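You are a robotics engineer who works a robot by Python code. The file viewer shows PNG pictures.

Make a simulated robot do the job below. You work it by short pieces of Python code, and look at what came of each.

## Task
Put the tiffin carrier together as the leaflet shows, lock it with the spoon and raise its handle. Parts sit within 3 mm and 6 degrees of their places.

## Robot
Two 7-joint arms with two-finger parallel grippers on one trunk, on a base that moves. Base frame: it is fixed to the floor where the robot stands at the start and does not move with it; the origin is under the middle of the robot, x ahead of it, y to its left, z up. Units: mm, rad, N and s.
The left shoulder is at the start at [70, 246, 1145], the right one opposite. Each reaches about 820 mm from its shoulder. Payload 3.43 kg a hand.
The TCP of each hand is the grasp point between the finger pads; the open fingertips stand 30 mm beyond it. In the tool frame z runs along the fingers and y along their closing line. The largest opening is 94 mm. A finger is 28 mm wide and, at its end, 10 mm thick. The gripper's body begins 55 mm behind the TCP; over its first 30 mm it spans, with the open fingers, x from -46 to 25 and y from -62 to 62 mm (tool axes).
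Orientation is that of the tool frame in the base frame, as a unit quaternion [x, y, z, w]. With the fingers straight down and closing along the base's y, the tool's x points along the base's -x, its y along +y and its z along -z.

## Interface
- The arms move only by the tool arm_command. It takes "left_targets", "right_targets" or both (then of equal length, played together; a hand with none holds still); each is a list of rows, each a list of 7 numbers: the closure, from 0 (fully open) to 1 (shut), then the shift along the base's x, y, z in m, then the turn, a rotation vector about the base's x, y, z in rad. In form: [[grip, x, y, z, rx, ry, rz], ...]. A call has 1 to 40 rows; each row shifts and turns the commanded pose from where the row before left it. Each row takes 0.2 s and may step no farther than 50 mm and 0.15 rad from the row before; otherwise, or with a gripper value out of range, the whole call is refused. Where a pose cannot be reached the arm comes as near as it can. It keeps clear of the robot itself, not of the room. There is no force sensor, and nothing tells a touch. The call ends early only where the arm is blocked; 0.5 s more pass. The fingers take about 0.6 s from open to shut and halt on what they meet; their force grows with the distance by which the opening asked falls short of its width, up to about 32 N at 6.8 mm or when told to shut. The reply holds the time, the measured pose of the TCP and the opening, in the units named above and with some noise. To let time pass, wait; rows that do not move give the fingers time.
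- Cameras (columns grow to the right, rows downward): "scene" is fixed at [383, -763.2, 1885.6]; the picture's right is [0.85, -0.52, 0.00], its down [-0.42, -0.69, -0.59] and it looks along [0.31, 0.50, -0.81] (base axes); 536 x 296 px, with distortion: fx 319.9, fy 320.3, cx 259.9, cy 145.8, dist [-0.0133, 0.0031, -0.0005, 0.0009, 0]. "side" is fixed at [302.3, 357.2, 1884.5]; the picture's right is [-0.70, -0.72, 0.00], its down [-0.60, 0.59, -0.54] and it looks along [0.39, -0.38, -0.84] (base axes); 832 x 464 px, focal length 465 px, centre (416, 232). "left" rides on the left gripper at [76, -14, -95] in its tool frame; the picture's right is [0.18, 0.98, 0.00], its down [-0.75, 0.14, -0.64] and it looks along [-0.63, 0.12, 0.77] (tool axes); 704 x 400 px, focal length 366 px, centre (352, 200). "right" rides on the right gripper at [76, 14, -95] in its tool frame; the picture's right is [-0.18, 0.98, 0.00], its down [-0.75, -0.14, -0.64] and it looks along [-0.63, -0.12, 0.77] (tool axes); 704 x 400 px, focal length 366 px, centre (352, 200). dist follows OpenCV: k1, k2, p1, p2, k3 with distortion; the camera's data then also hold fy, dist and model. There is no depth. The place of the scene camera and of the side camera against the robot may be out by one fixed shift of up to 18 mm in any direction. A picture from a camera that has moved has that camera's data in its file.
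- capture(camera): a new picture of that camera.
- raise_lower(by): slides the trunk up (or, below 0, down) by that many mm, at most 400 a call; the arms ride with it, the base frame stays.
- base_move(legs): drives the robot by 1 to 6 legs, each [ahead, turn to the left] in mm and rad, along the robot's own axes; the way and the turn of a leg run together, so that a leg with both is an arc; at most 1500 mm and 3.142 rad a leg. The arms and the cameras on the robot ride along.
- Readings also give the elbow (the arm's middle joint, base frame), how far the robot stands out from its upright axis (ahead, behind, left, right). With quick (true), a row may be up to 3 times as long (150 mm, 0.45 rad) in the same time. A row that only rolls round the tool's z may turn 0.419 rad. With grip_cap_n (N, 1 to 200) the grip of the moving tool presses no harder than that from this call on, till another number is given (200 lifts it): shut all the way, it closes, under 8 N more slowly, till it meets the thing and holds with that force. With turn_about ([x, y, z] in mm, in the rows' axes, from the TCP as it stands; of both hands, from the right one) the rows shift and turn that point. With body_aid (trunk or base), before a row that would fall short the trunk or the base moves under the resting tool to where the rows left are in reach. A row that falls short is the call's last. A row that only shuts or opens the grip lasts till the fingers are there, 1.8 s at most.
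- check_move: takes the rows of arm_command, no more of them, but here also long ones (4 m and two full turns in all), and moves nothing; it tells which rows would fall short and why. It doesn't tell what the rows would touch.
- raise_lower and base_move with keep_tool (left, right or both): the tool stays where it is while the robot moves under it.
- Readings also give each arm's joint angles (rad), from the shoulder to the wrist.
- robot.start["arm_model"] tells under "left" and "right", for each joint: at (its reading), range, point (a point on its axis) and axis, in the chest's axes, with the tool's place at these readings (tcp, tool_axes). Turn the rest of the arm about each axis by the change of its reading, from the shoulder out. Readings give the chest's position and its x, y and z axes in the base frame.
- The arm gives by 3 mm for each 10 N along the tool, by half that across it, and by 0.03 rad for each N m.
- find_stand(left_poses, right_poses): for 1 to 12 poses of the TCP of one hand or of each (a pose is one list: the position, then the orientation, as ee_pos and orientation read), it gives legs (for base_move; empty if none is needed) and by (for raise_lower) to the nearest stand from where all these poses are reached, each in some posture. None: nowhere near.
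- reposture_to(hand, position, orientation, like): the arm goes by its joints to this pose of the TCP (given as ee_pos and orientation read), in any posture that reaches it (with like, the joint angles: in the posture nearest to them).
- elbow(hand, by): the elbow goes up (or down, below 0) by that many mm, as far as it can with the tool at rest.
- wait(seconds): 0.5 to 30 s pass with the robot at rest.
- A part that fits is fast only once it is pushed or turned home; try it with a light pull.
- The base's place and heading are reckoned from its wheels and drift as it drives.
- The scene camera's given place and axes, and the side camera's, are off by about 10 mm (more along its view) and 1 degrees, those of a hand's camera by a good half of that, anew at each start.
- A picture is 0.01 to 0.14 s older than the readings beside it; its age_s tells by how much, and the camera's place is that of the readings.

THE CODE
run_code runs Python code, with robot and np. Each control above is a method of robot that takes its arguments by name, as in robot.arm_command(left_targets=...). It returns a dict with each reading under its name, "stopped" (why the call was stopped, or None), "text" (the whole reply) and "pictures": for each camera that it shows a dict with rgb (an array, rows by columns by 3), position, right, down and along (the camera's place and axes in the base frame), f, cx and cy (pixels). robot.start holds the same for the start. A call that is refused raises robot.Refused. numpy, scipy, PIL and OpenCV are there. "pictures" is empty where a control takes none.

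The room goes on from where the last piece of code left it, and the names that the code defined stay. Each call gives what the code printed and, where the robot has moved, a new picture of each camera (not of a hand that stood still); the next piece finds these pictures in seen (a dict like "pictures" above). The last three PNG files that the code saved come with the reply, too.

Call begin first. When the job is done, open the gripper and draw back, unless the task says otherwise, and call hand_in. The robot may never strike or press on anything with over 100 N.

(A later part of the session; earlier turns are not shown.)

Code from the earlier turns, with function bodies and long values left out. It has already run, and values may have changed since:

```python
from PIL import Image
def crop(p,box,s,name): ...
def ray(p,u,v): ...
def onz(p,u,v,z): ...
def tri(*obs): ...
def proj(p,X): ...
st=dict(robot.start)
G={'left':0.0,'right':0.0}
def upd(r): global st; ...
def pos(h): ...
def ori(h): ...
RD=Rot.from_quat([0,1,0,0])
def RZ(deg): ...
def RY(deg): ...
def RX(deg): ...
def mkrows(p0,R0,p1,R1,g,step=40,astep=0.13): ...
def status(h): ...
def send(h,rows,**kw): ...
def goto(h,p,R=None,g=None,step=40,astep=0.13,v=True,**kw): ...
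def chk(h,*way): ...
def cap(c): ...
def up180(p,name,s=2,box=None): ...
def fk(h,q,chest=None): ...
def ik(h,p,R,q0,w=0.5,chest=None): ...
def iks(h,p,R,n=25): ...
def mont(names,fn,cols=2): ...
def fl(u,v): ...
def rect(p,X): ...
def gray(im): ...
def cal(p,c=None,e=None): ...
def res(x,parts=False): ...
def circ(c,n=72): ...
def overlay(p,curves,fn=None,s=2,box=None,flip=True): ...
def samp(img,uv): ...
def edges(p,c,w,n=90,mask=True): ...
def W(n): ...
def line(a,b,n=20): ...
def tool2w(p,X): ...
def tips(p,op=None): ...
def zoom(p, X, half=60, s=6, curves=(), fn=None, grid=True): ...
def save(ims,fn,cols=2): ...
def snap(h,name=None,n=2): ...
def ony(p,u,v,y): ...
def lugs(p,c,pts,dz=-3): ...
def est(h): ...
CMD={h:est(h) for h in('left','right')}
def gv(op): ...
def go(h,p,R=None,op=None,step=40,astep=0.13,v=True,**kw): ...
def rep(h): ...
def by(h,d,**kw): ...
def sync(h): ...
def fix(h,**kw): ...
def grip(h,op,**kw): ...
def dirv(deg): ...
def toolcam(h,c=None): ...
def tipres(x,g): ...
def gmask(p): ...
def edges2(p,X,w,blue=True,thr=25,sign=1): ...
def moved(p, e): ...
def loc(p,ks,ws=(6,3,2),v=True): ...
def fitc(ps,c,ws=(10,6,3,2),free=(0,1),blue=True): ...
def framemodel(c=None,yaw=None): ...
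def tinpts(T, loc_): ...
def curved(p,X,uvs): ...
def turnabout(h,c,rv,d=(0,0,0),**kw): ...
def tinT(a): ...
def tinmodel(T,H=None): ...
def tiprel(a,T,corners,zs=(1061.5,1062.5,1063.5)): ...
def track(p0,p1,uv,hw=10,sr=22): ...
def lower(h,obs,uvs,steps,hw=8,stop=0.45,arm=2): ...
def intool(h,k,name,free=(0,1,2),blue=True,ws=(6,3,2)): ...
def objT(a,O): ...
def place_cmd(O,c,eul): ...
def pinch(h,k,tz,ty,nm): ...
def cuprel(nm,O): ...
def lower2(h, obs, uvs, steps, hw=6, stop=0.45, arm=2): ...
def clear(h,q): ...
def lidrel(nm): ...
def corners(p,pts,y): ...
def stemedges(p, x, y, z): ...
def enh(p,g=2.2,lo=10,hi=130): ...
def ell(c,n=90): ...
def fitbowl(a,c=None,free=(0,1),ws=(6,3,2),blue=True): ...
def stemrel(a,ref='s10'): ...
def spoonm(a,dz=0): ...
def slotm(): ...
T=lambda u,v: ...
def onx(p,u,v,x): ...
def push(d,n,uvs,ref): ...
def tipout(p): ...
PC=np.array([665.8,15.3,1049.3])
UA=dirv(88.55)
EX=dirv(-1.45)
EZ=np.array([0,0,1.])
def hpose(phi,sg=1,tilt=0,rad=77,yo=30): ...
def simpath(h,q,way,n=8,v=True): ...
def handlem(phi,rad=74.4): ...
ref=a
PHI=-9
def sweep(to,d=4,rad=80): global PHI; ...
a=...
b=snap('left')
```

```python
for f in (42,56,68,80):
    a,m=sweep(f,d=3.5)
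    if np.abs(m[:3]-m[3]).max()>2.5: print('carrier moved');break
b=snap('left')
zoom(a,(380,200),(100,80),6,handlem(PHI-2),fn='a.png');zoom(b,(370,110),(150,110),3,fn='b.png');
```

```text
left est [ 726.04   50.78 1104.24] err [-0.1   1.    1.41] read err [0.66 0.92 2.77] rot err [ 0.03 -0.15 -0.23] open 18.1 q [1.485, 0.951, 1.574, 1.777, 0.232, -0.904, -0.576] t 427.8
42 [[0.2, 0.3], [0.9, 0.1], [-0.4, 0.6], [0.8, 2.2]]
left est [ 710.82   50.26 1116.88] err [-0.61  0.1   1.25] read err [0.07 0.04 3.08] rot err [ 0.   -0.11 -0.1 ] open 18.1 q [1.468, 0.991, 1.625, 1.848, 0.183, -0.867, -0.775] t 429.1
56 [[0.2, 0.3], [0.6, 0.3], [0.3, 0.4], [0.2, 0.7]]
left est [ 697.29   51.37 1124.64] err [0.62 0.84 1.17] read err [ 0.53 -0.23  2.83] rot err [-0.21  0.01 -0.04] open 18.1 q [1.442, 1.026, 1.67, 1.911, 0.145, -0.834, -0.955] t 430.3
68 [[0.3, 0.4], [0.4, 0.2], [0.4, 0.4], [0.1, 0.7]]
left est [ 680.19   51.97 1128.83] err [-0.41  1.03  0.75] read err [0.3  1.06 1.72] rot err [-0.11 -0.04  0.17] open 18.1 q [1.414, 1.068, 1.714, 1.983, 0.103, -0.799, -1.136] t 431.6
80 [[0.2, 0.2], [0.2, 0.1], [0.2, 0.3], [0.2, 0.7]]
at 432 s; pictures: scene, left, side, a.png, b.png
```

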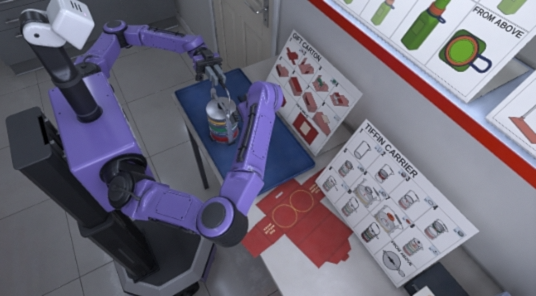

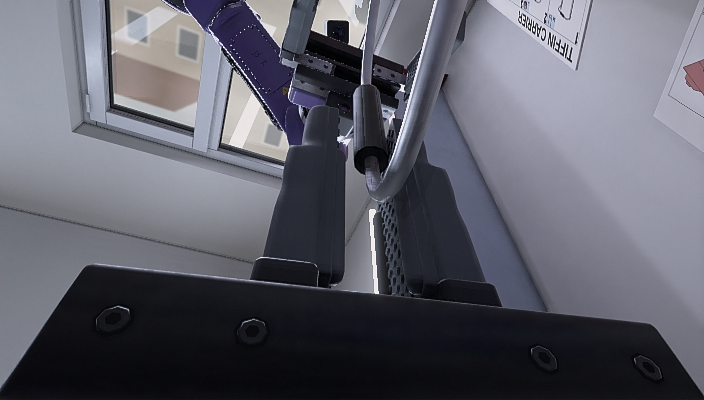

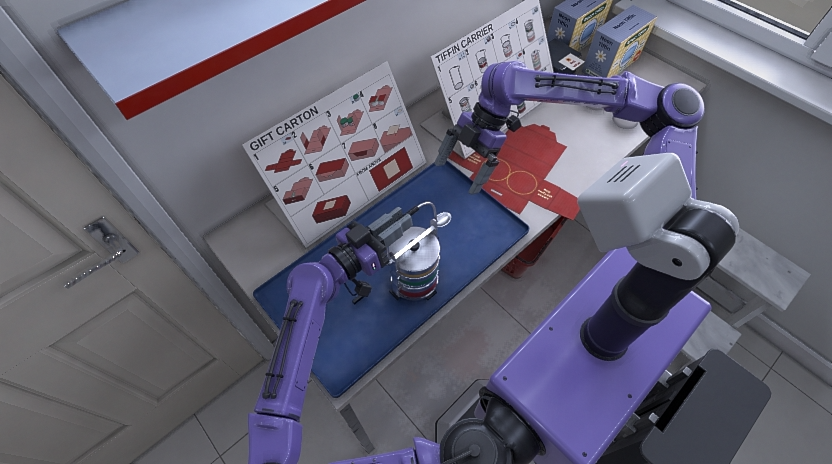

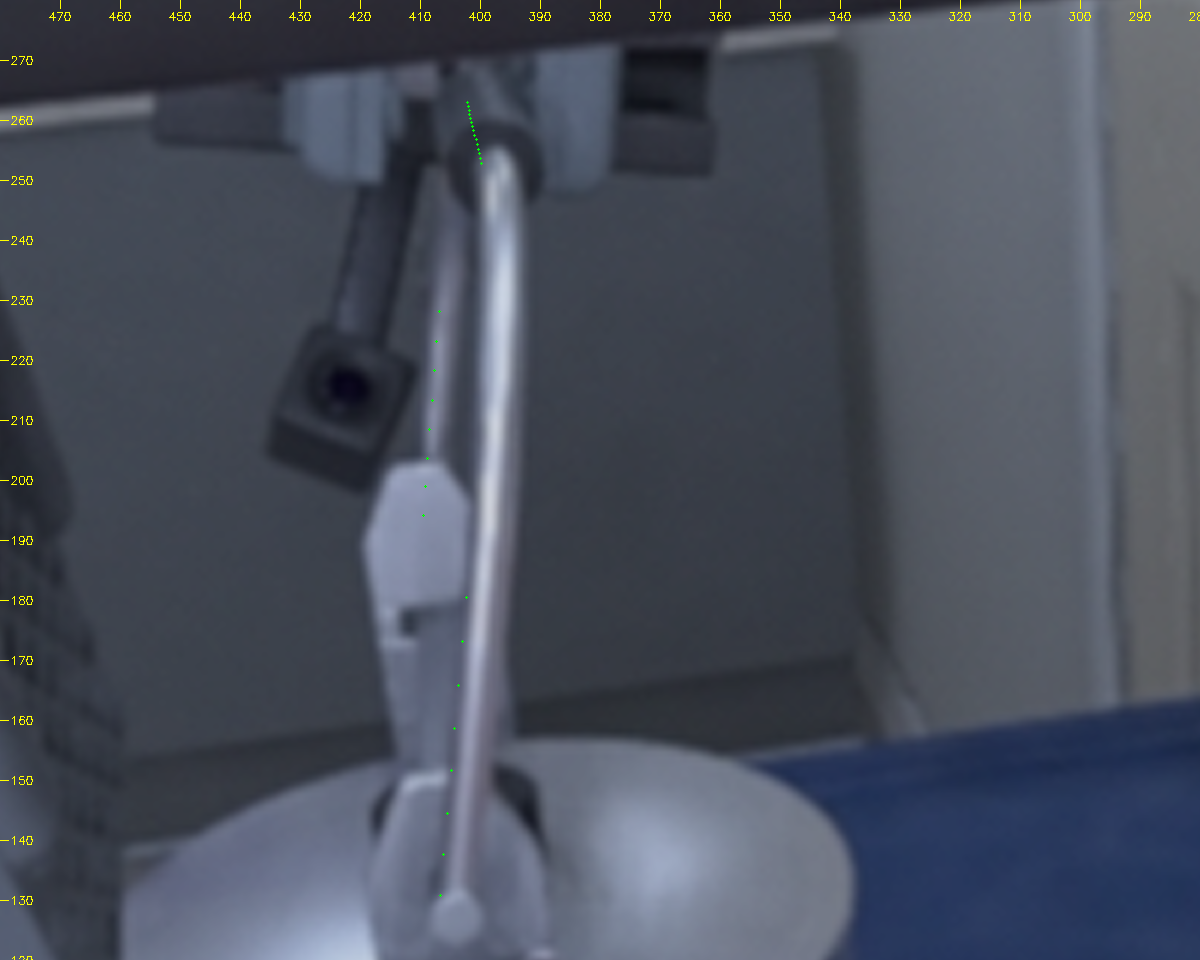

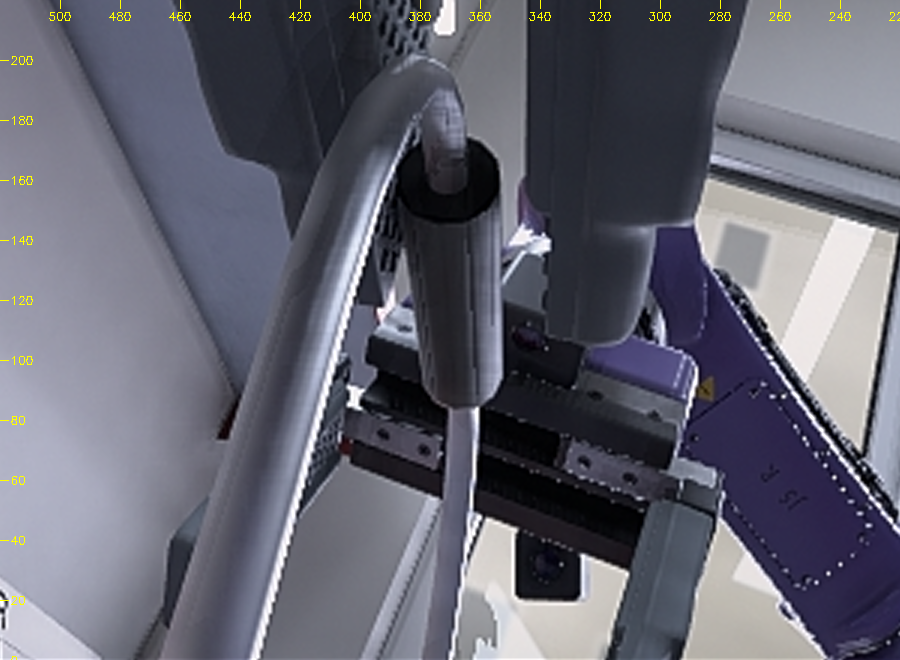

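```python
go('right',[664,-150,1150],RZ(88)*RY(-32)*RD,step=15)
ref=snap('right','v3',n=3)
uvs=[tuple(proj(ref,X).round().astype(int)) for X in ([657,-45,1045],[611,15,1012],[720,15,1012],[808,135,868])];print(uvs)
def sweep2(to,d=2,rad=80):
    global PHI
    n=int(np.ceil(abs(to-PHI)/d));rows=[];p0,R0=CMD['left']
    for f in np.linspace(PHI,to,n+1)[1:]:
        p,R=hpose(f,-1,rad=rad,yo=36);rows+=mkrows(p0,R0,p,R,G['left'],40,.13);p0,R0=p,R
    r=send('left',rows);CMD['left']=(p0,R0);PHI=to
    rep('left');a=snap('right');m=np.array([track(ref,a,uv,6) for uv in uvs]);print(to,m.round(1).tolist());return a,m
for f in (85,88,90):
    a,m=sweep2(f)
    if np.abs(m[:3,0]).max()>2: print('carrier moved');break
zoom(a,[666,-45,1075],(70,100),5,handlem(90),fn='a.png');
```

```text
right est [ 666.89 -150.65 1149.37] err [ 2.89 -0.65 -0.63] read err [ 3.4 -0.8  0.5] rot err [ 0.12 -0.   -0.06] open 93.9 q [2.213, 1.058, 1.323, 1.927, -0.363, -1.569, -0.211] t 432.7
[(np.int64(374), np.int64(101)), (np.int64(432), np.int64(96)), (np.int64(311), np.int64(118)), (np.int64(269), np.int64(82))]
left est [ 674.27   52.   1131.42] err [0.59 0.89 2.42] read err [1.42 0.79 3.  ] rot err [0.11 0.02 0.04] open 18.1 q [1.403, 1.084, 1.73, 2.011, 0.084, -0.789, -1.208] t 433.9
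85 [[0.2, -0.3], [-0.3, 0.2], [-0.1, 0.1], [0.9, 2.2]]
left est [ 667.95   52.51 1130.18] err [-1.55  1.29  0.93] read err [-1.9   2.18  1.95] rot err [-0.16 -0.14  0.15] open 18.1 q [1.386, 1.096, 1.745, 2.032, 0.08, -0.78, -1.267] t 434.7
88 [[8.4, -7.4], [-0.4, 0.2], [-0.2, 0.2], [2.0, 3.9]]
carrier moved
at 435 s; pictures: scene, right, left, side, a.png
```

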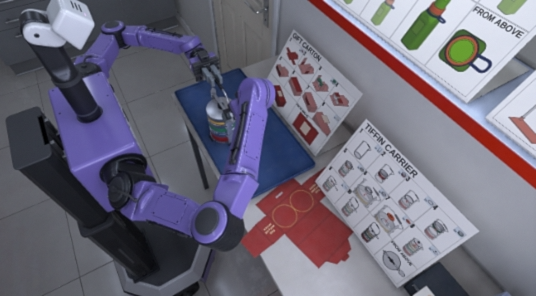

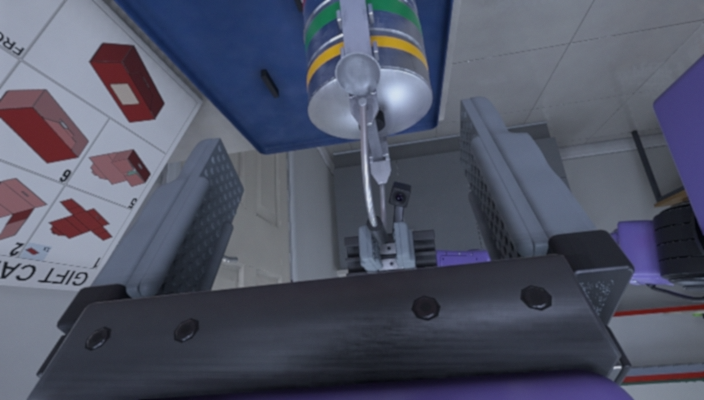

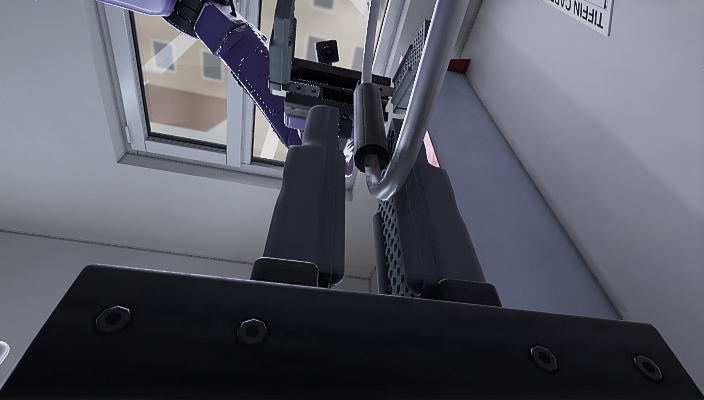

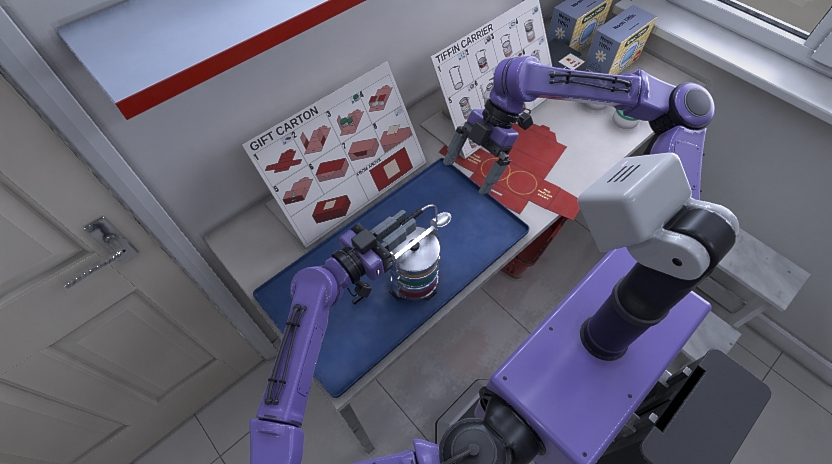

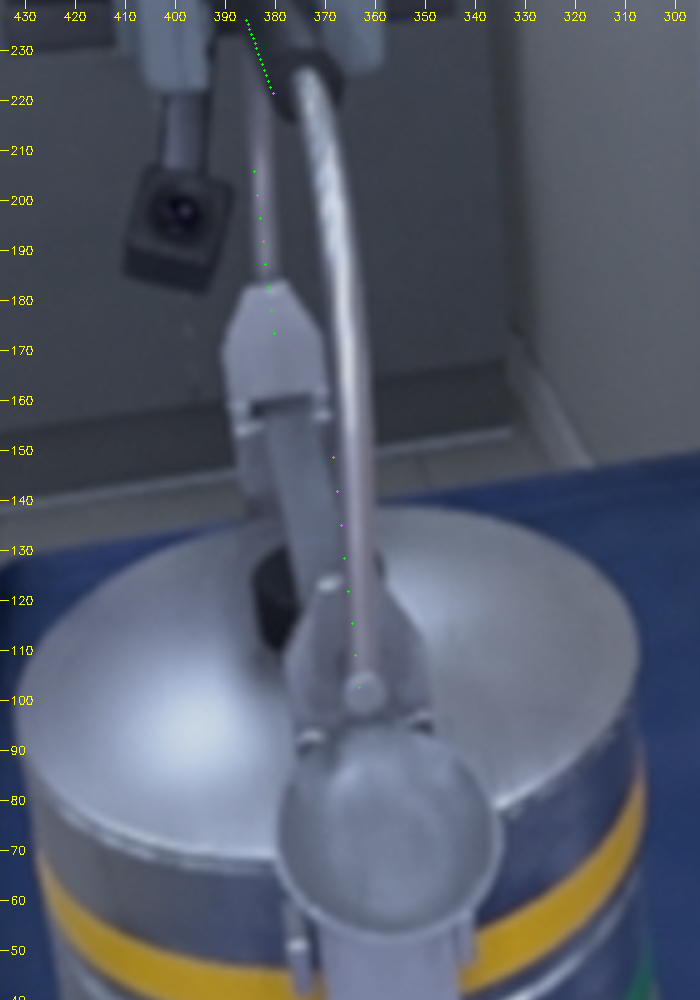

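```python
for f in (89.5,91):
    a,m=sweep2(f)
    if np.abs(m[1:3,0]).max()>1.2: print('carrier moved');break
a=snap('right','v4',n=3)
zoom(a,[666,-45,1075],(70,100),5,handlem(90),fn='a.png');
```

```text
left est [ 667.11   53.61 1131.31] err [-0.3   2.34  2.01] read err [-0.01  0.53  3.3 ] rot err [-0.1  -0.17  0.09] open 18.1 q [1.384, 1.103, 1.751, 2.039, 0.075, -0.78, -1.288] t 435.5
89.5 [[13.3, 9.1], [-0.3, 0.1], [-0.2, 0.1], [0.9, 2.2]]
left est [ 664.12   53.79 1130.76] err [-1.19  2.47  1.47] read err [-0.12  1.58  3.21] rot err [-0.23  0.19  0.08] open 18.1 q [1.375, 1.107, 1.756, 2.047, 0.073, -0.777, -1.309] t 436.1
91 [[17.9, 19.4], [-0.3, -0.0], [-0.2, 0.1], [0.9, 2.2]]
at 436 s; pictures: scene, left, side, a.png
```

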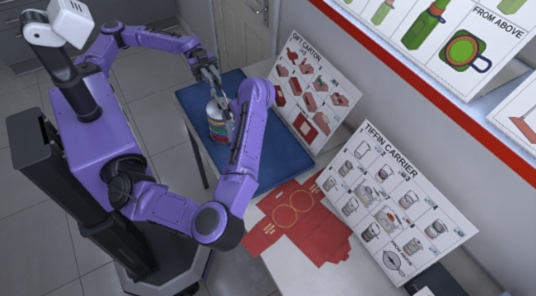

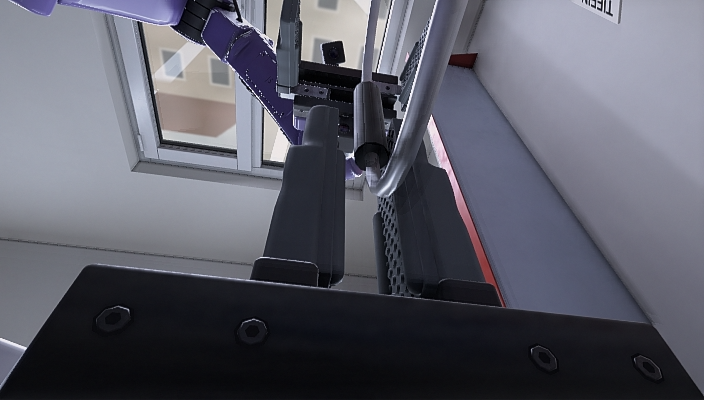

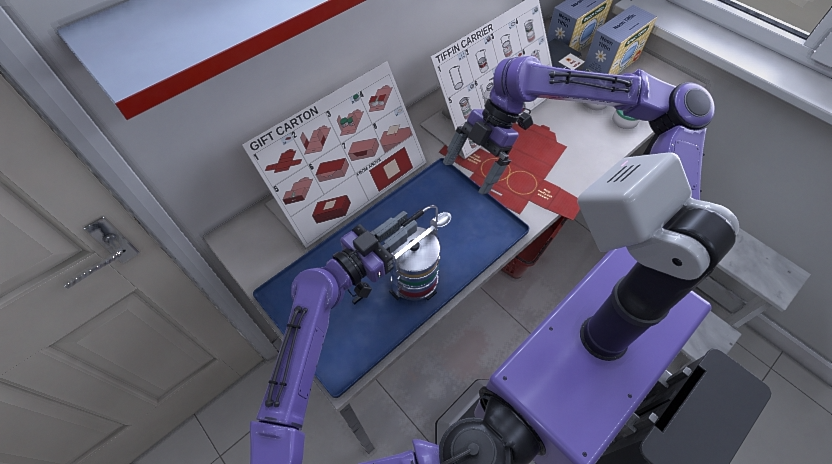

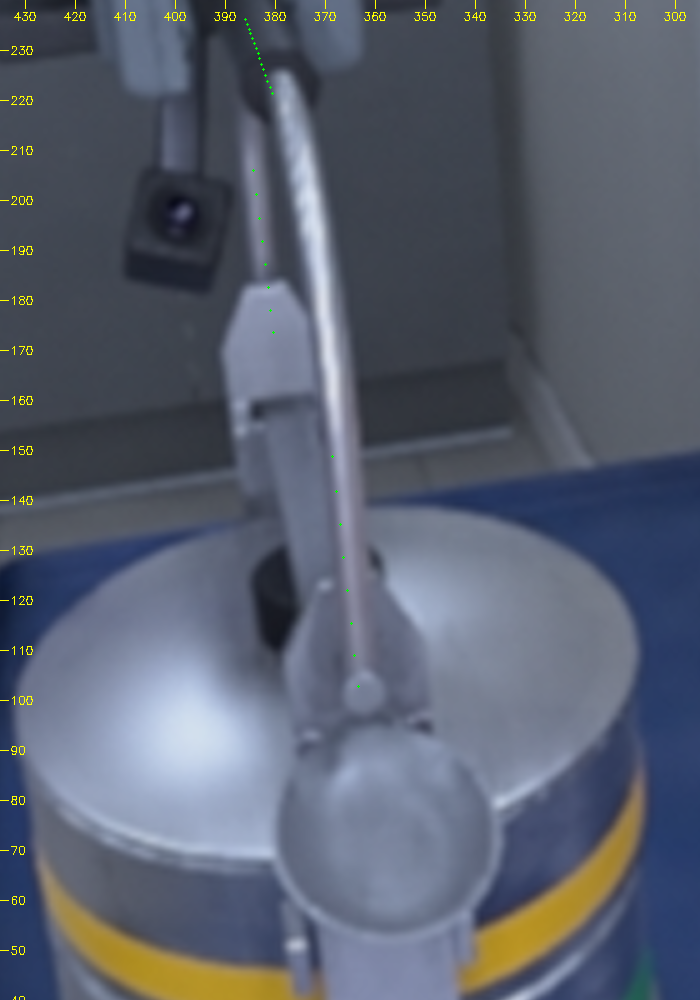

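```python
a,m=sweep2(91.8)
grip('left',40)
upd(robot.wait(seconds=2))
a2=snap('right','v5',n=3);print('grip moved',track(a,a2,(379,222),8))
zoom(a2,[666,-45,1075],(70,100),5,handlem(90),fn='a.png');
```

```text
left est [ 663.77   53.29 1131.96] err [-0.43  1.94  2.7 ] read err [-0.5   1.25  2.84] rot err [-0.25 -0.03  0.12] open 18.1 q [1.372, 1.108, 1.759, 2.051, 0.072, -0.773, -1.33] t 436.6
91.8 [[18.0, 18.7], [-0.3, -0.0], [-0.2, 0.1], [0.9, 2.2]]
left opening 40.0
grip moved [-0.01  0.02]
at 440 s; pictures: scene, left, side, a.png
```

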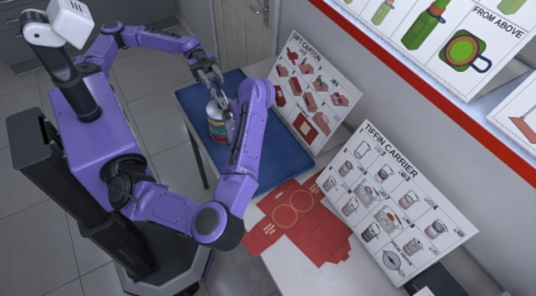

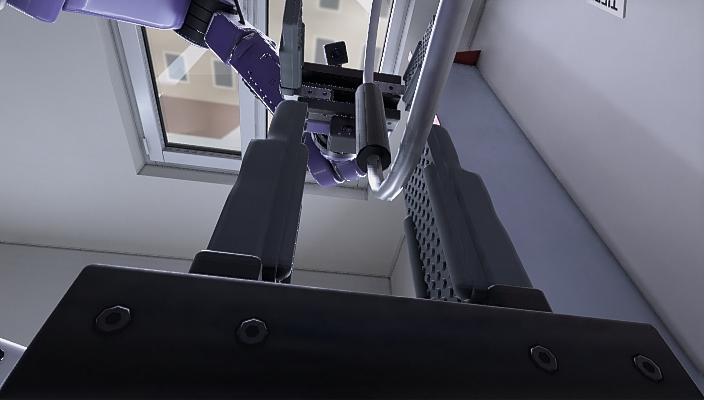

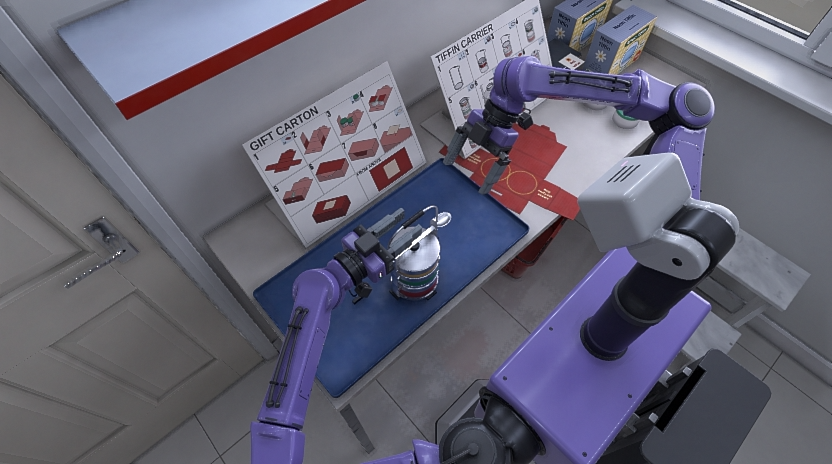

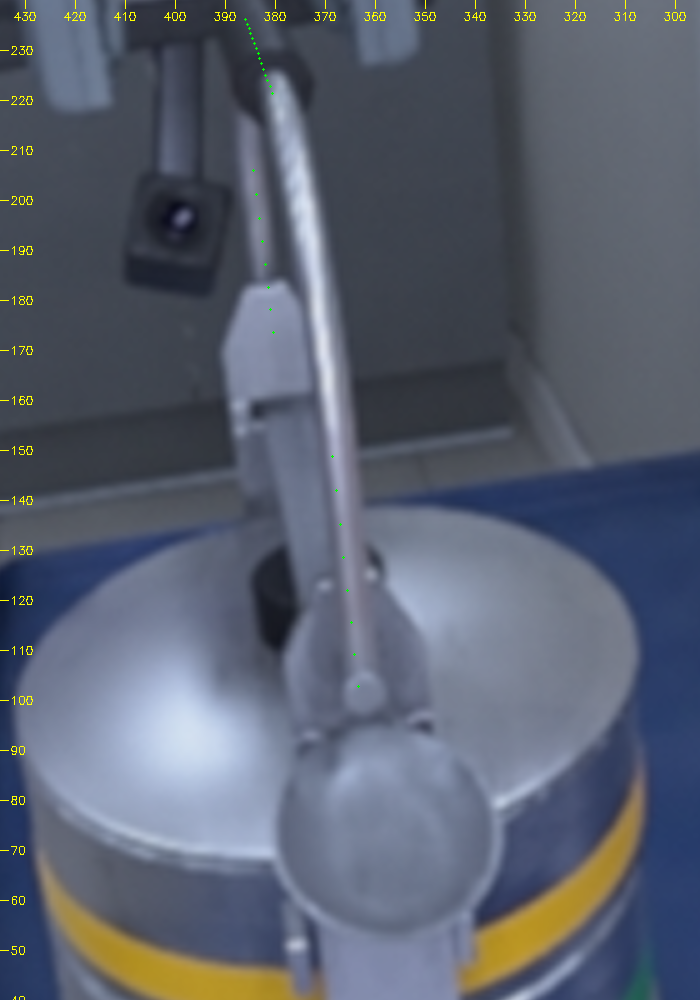

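```python
go('left',*hpose(91,-1,rad=81,yo=110),step=12)
go('left',*hpose(91,-1,rad=81,yo=175),step=25,op=94)
chk('left',([669,200,1110],RZ(-92)*RY(-35)*RD))
go('left',[669,200,1110],RZ(-92)*RY(-35)*RD,astep=.1)
b=snap('left','w1',n=3);a=snap('right','w1r',n=3);print('grip moved',track(a2,a,(379,222),6))
zoom(b,[666,40,1010],(120,140),4,handlem(90),fn='a.png');
```

```text
left est [ 666.02  127.05 1131.09] err [-1.15  1.75  0.8 ] read err [-1.17  1.1   2.01] rot err [ 0.12 -0.21 -0.17] open 40.0 q [1.367, 1.279, 1.77, 2.014, 0.195, -1.019, -1.283] t 442.0
left est [ 668.26  192.16 1131.46] err [-0.56  1.88  1.17] read err [-1.02  1.32  2.71] rot err [ 0.14 -0.08 -0.08] open 94.1 q [1.372, 1.395, 1.761, 1.937, 0.305, -1.248, -1.236] t 443.2
every row is in reach
left est [ 666.84  201.16 1111.78] err [-2.16  1.16  1.78] read err [-2.2 -0.8  3.2] rot err [-0.03 -0.   -0.22] open 94.1 q [1.698, 1.206, 1.787, 1.934, -0.417, -1.742, -0.276] t 445.7
grip moved [ 0.13 -0.01]
at 446 s; pictures: scene, left, side, a.png
```

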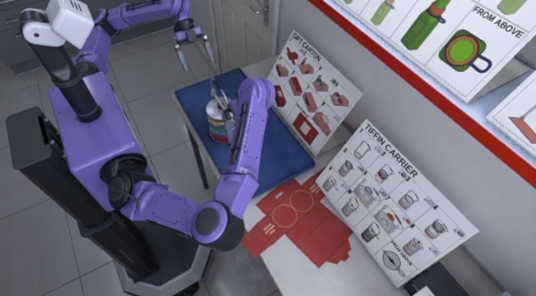

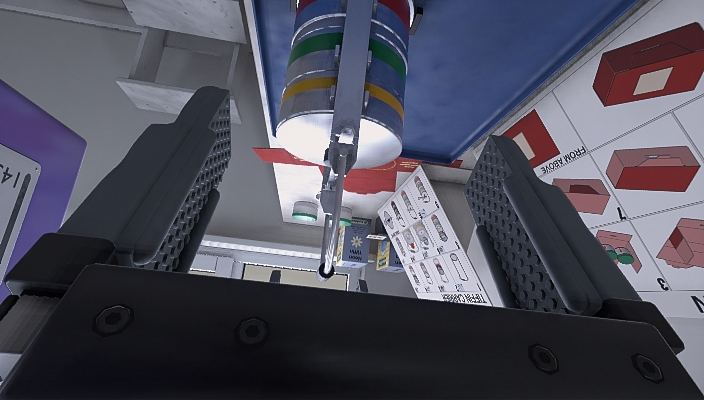

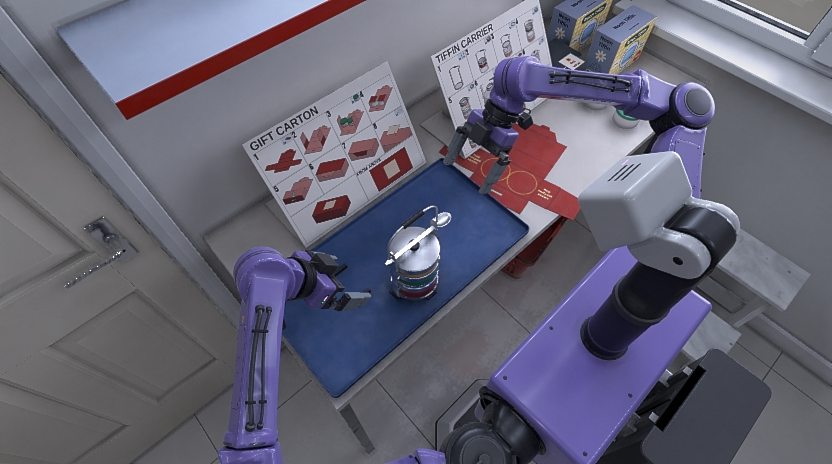

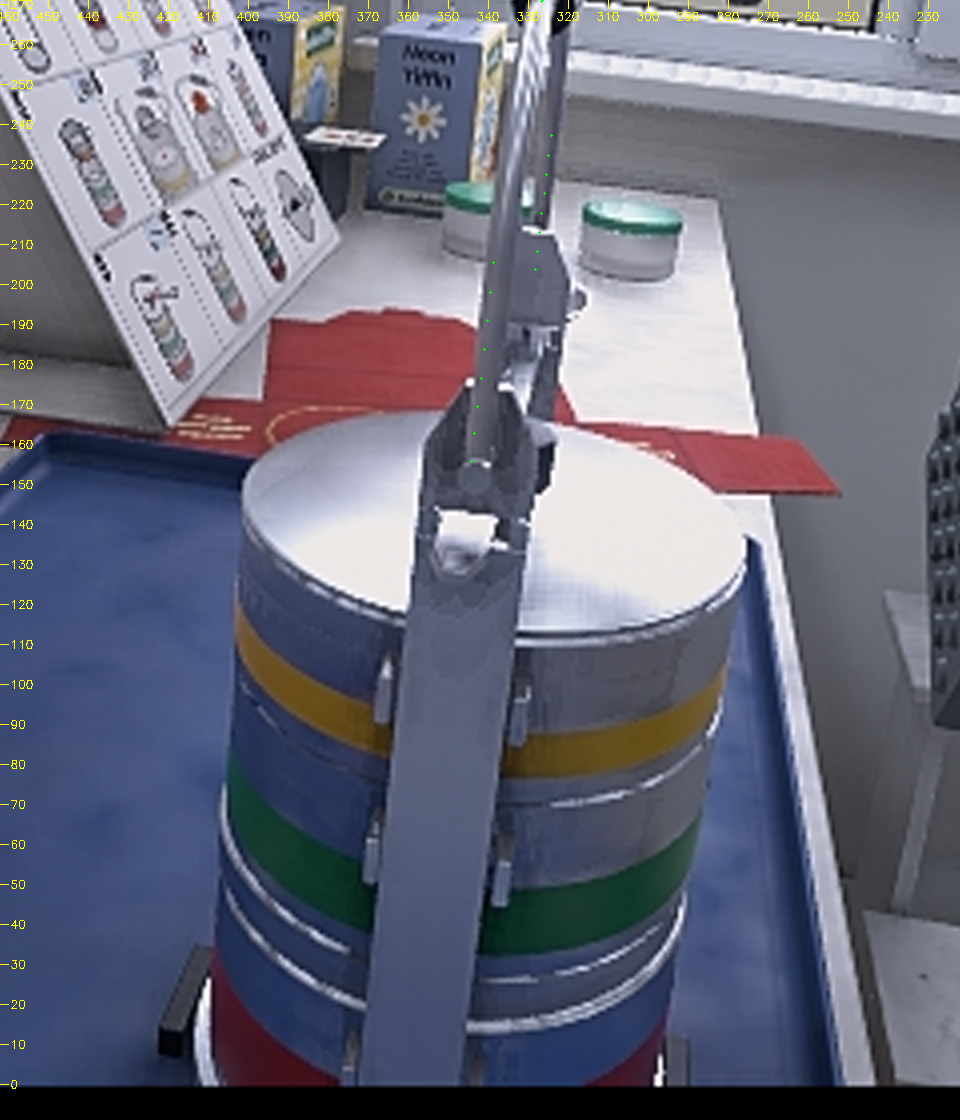

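```python
go('right',[660,-260,1160],RZ(70)*RY(-15)*RD)
RF=RZ(-15)*RY(-25)*RD
chk('left',([585,190,1115],RZ(-60)*RY(-25)*RD),([575,15,1120],RF))
go('left',[585,190,1115],RZ(-60)*RY(-25)*RD)
go('left',[575,15,1120],RF,step=30)
b=snap('left','w2',n=3)
zoom(b,[666,0,1010],(200,130),3,fn='a.png')
save([zoom(b,[667,80,1040],(35,30),10),zoom(b,[664,-60,1040],(35,30),10)],'b.png',2)
```

```text
right est [ 664.05 -260.21 1158.42] err [ 4.05 -0.21 -1.58] read err [ 5.3 -1.4 -1.3] rot err [ 0.2  -0.08  0.05] open 93.9 q [2.417, 1.173, 1.189, 1.908, -0.368, -1.97, 0.18] t 447.1
every row is in reach
left est [ 583.84  190.84 1116.01] err [-1.16  0.84  1.01] read err [-1.   1.   1.3] rot err [-0.17 -0.29 -0.09] open 94.1 q [1.916, 1.381, 1.754, 2.379, -0.62, -1.719, 0.546] t 448.7
left est [ 572.1    16.88 1121.42] err [-2.9   1.88  1.42] read err [-2.8  0.7  2.7] rot err [ 0.01 -0.22 -0.17] open 94.1 q [2.234, 0.548, 1.557, 2.236, -0.836, -1.709, 1.962] t 450.7
at 451 s; pictures: scene, right, left, side, a.png, b.png
```

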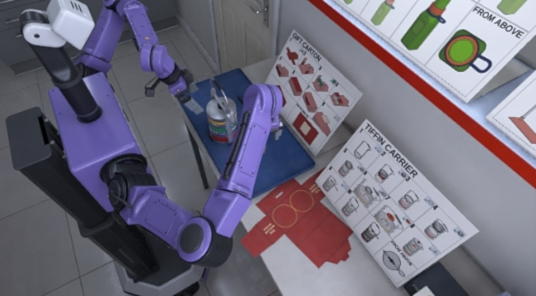

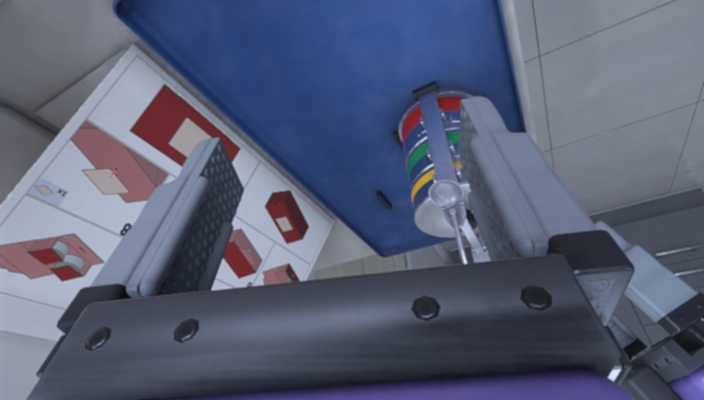

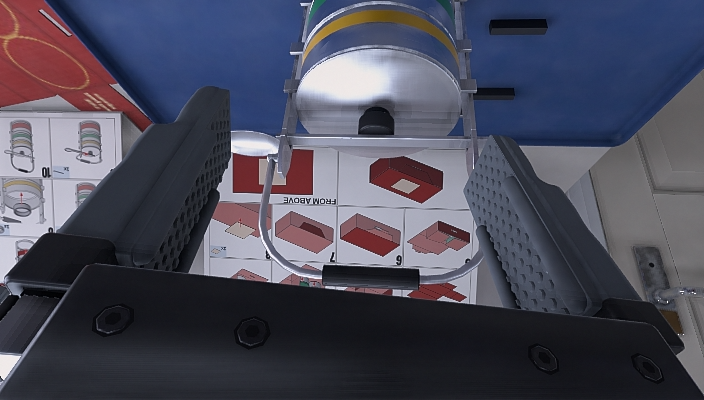

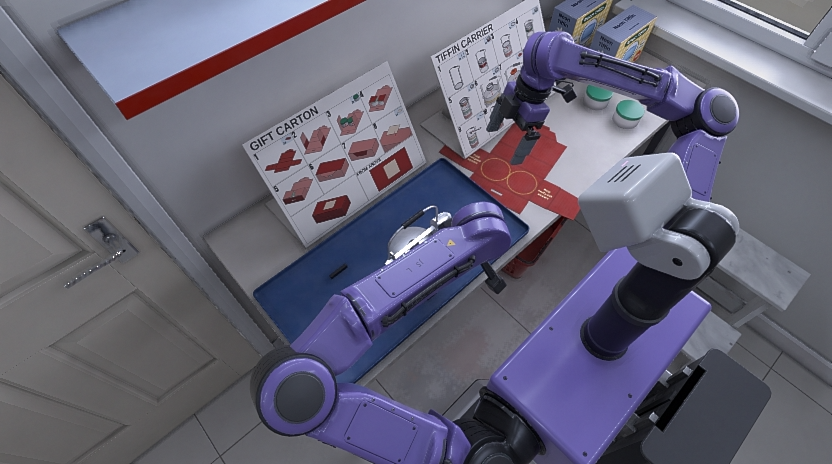

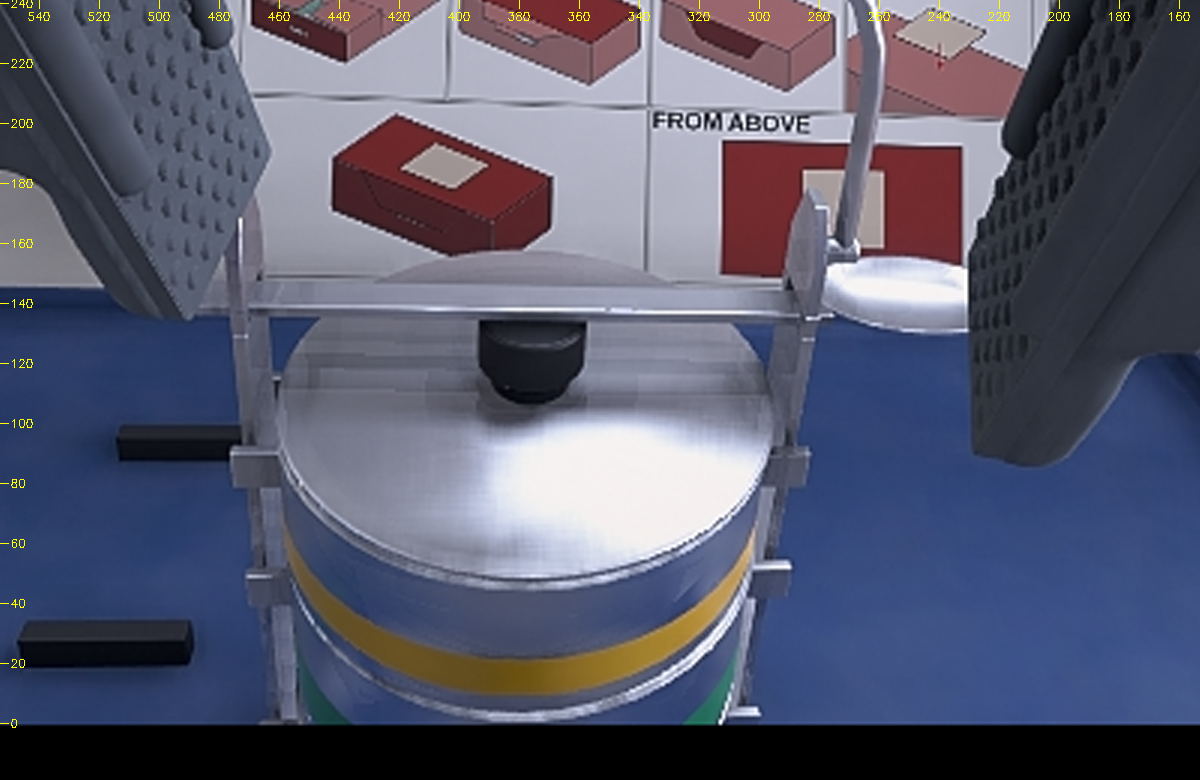

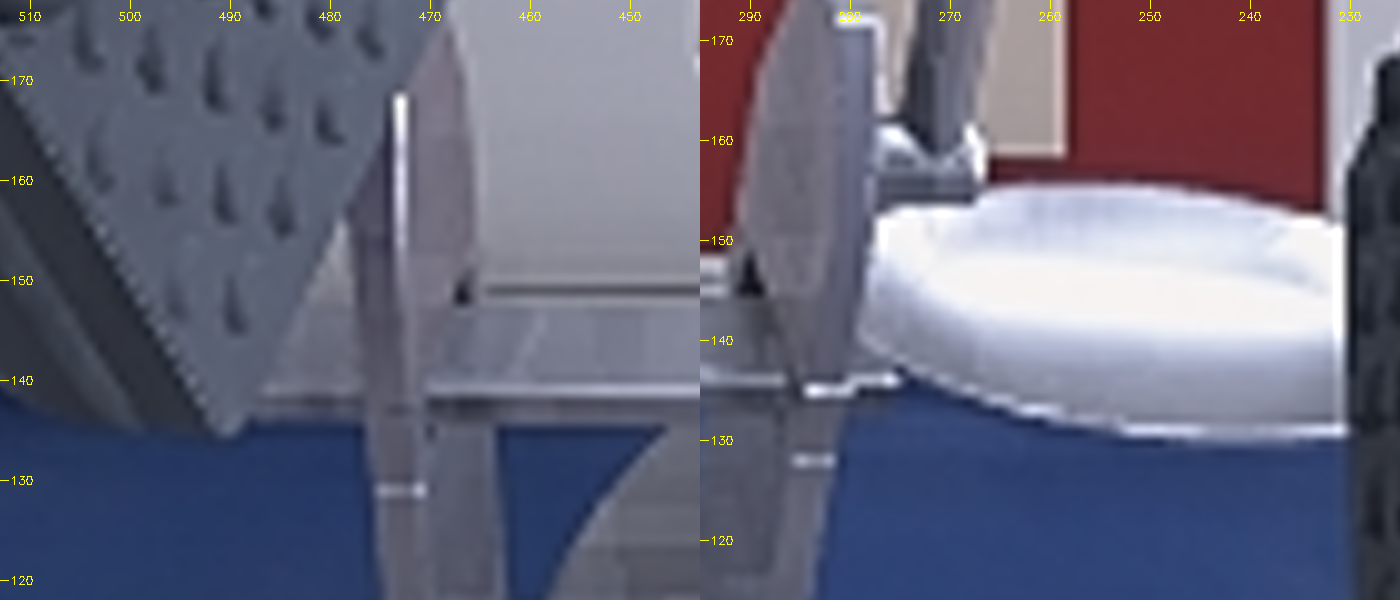

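```python
go('left',[578,85,1110],RZ(-12)*RY(-25)*RD,step=25)
b=snap('left','w3',n=3);zoom(b,[667,78,1042],(40,30),12,fn='a.png')
go('left',[595,200,1140],RZ(-40)*RY(-15)*RD)
go('left',[600,290,1160],RZ(-60)*RY(-15)*RD)
go('right',[620,-300,1170],RZ(65)*RY(-15)*RD)
upd(robot.wait(seconds=5))
sd=robot.capture(camera='side')['pictures']['side'];s0=robot.start['pictures']['side']
Image.fromarray(np.vstack([s0['rgb'],sd['rgb']])).save('b.png')
Image.fromarray(sd['rgb'][180:320,360:480]).resize((720,840),Image.BICUBIC).save('c.png')
print(st['left_opening'],st['right_opening'])
```

```text
left est [ 577.7    85.45 1112.02] err [-0.3   0.45  2.02] read err [-0.8 -0.5  3.8] rot err [-0.16  0.01 -0.32] open 94.1 q [2.231, 0.815, 1.522, 2.386, -0.841, -1.737, 1.901] t 452.0
left est [ 594.12  202.97 1141.08] err [-0.88  2.97  1.08] read err [-0.9  2.8  1.6] rot err [-0.25 -0.13 -0.15] open 94.1 q [2.157, 1.222, 1.595, 2.264, -0.483, -1.99, 1.061] t 453.4
left est [ 599.28  293.49 1161.34] err [-0.72  3.49  1.34] read err [-0.6  2.9  1.6] rot err [-0.37 -0.07 -0.  ] open 94.1 q [2.168, 1.422, 1.599, 2.121, -0.283, -2.22, 0.567] t 454.6
right est [ 623.63 -303.94 1168.76] err [ 3.63 -3.94 -1.24] read err [ 3.1 -3.  -0.1] rot err [ 0.13 -0.21  0.19] open 93.9 q [2.553, 1.354, 1.152, 2.007, -0.288, -2.149, 0.337] t 455.7
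94.1 93.9
at 461 s; pictures: scene, right, left, side, a.png, b.png, c.png
```

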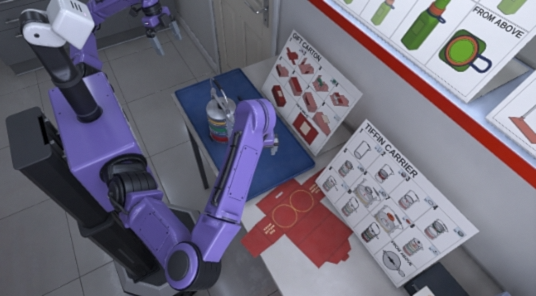

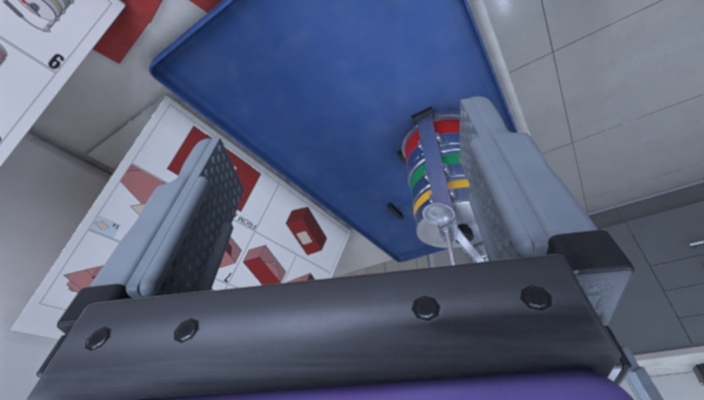

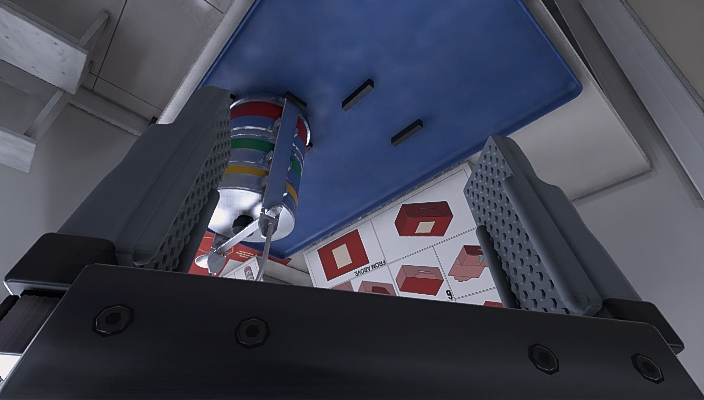

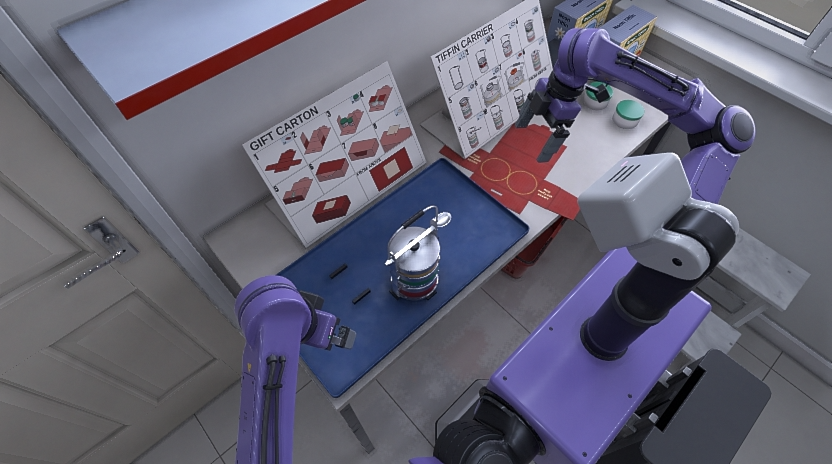

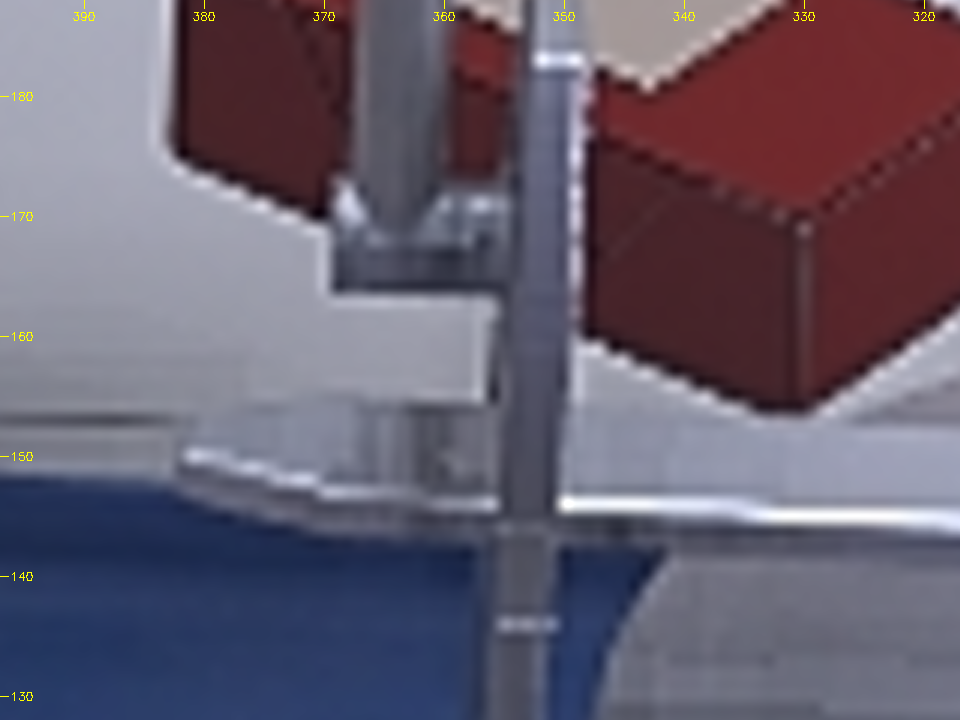

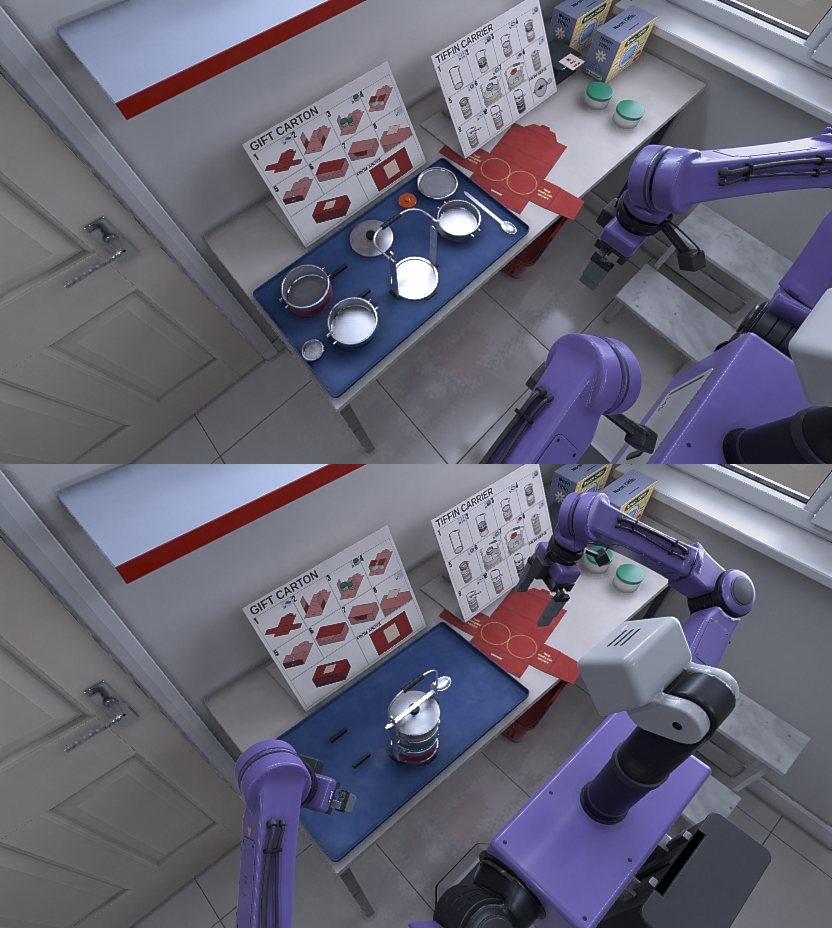

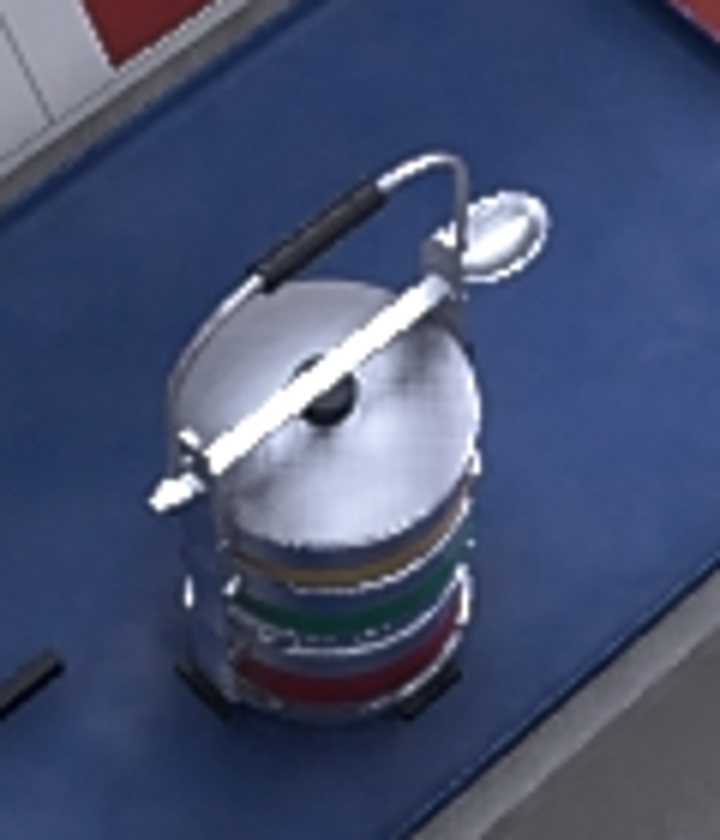

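Request:
hand_in()

```text
Handed in.
```

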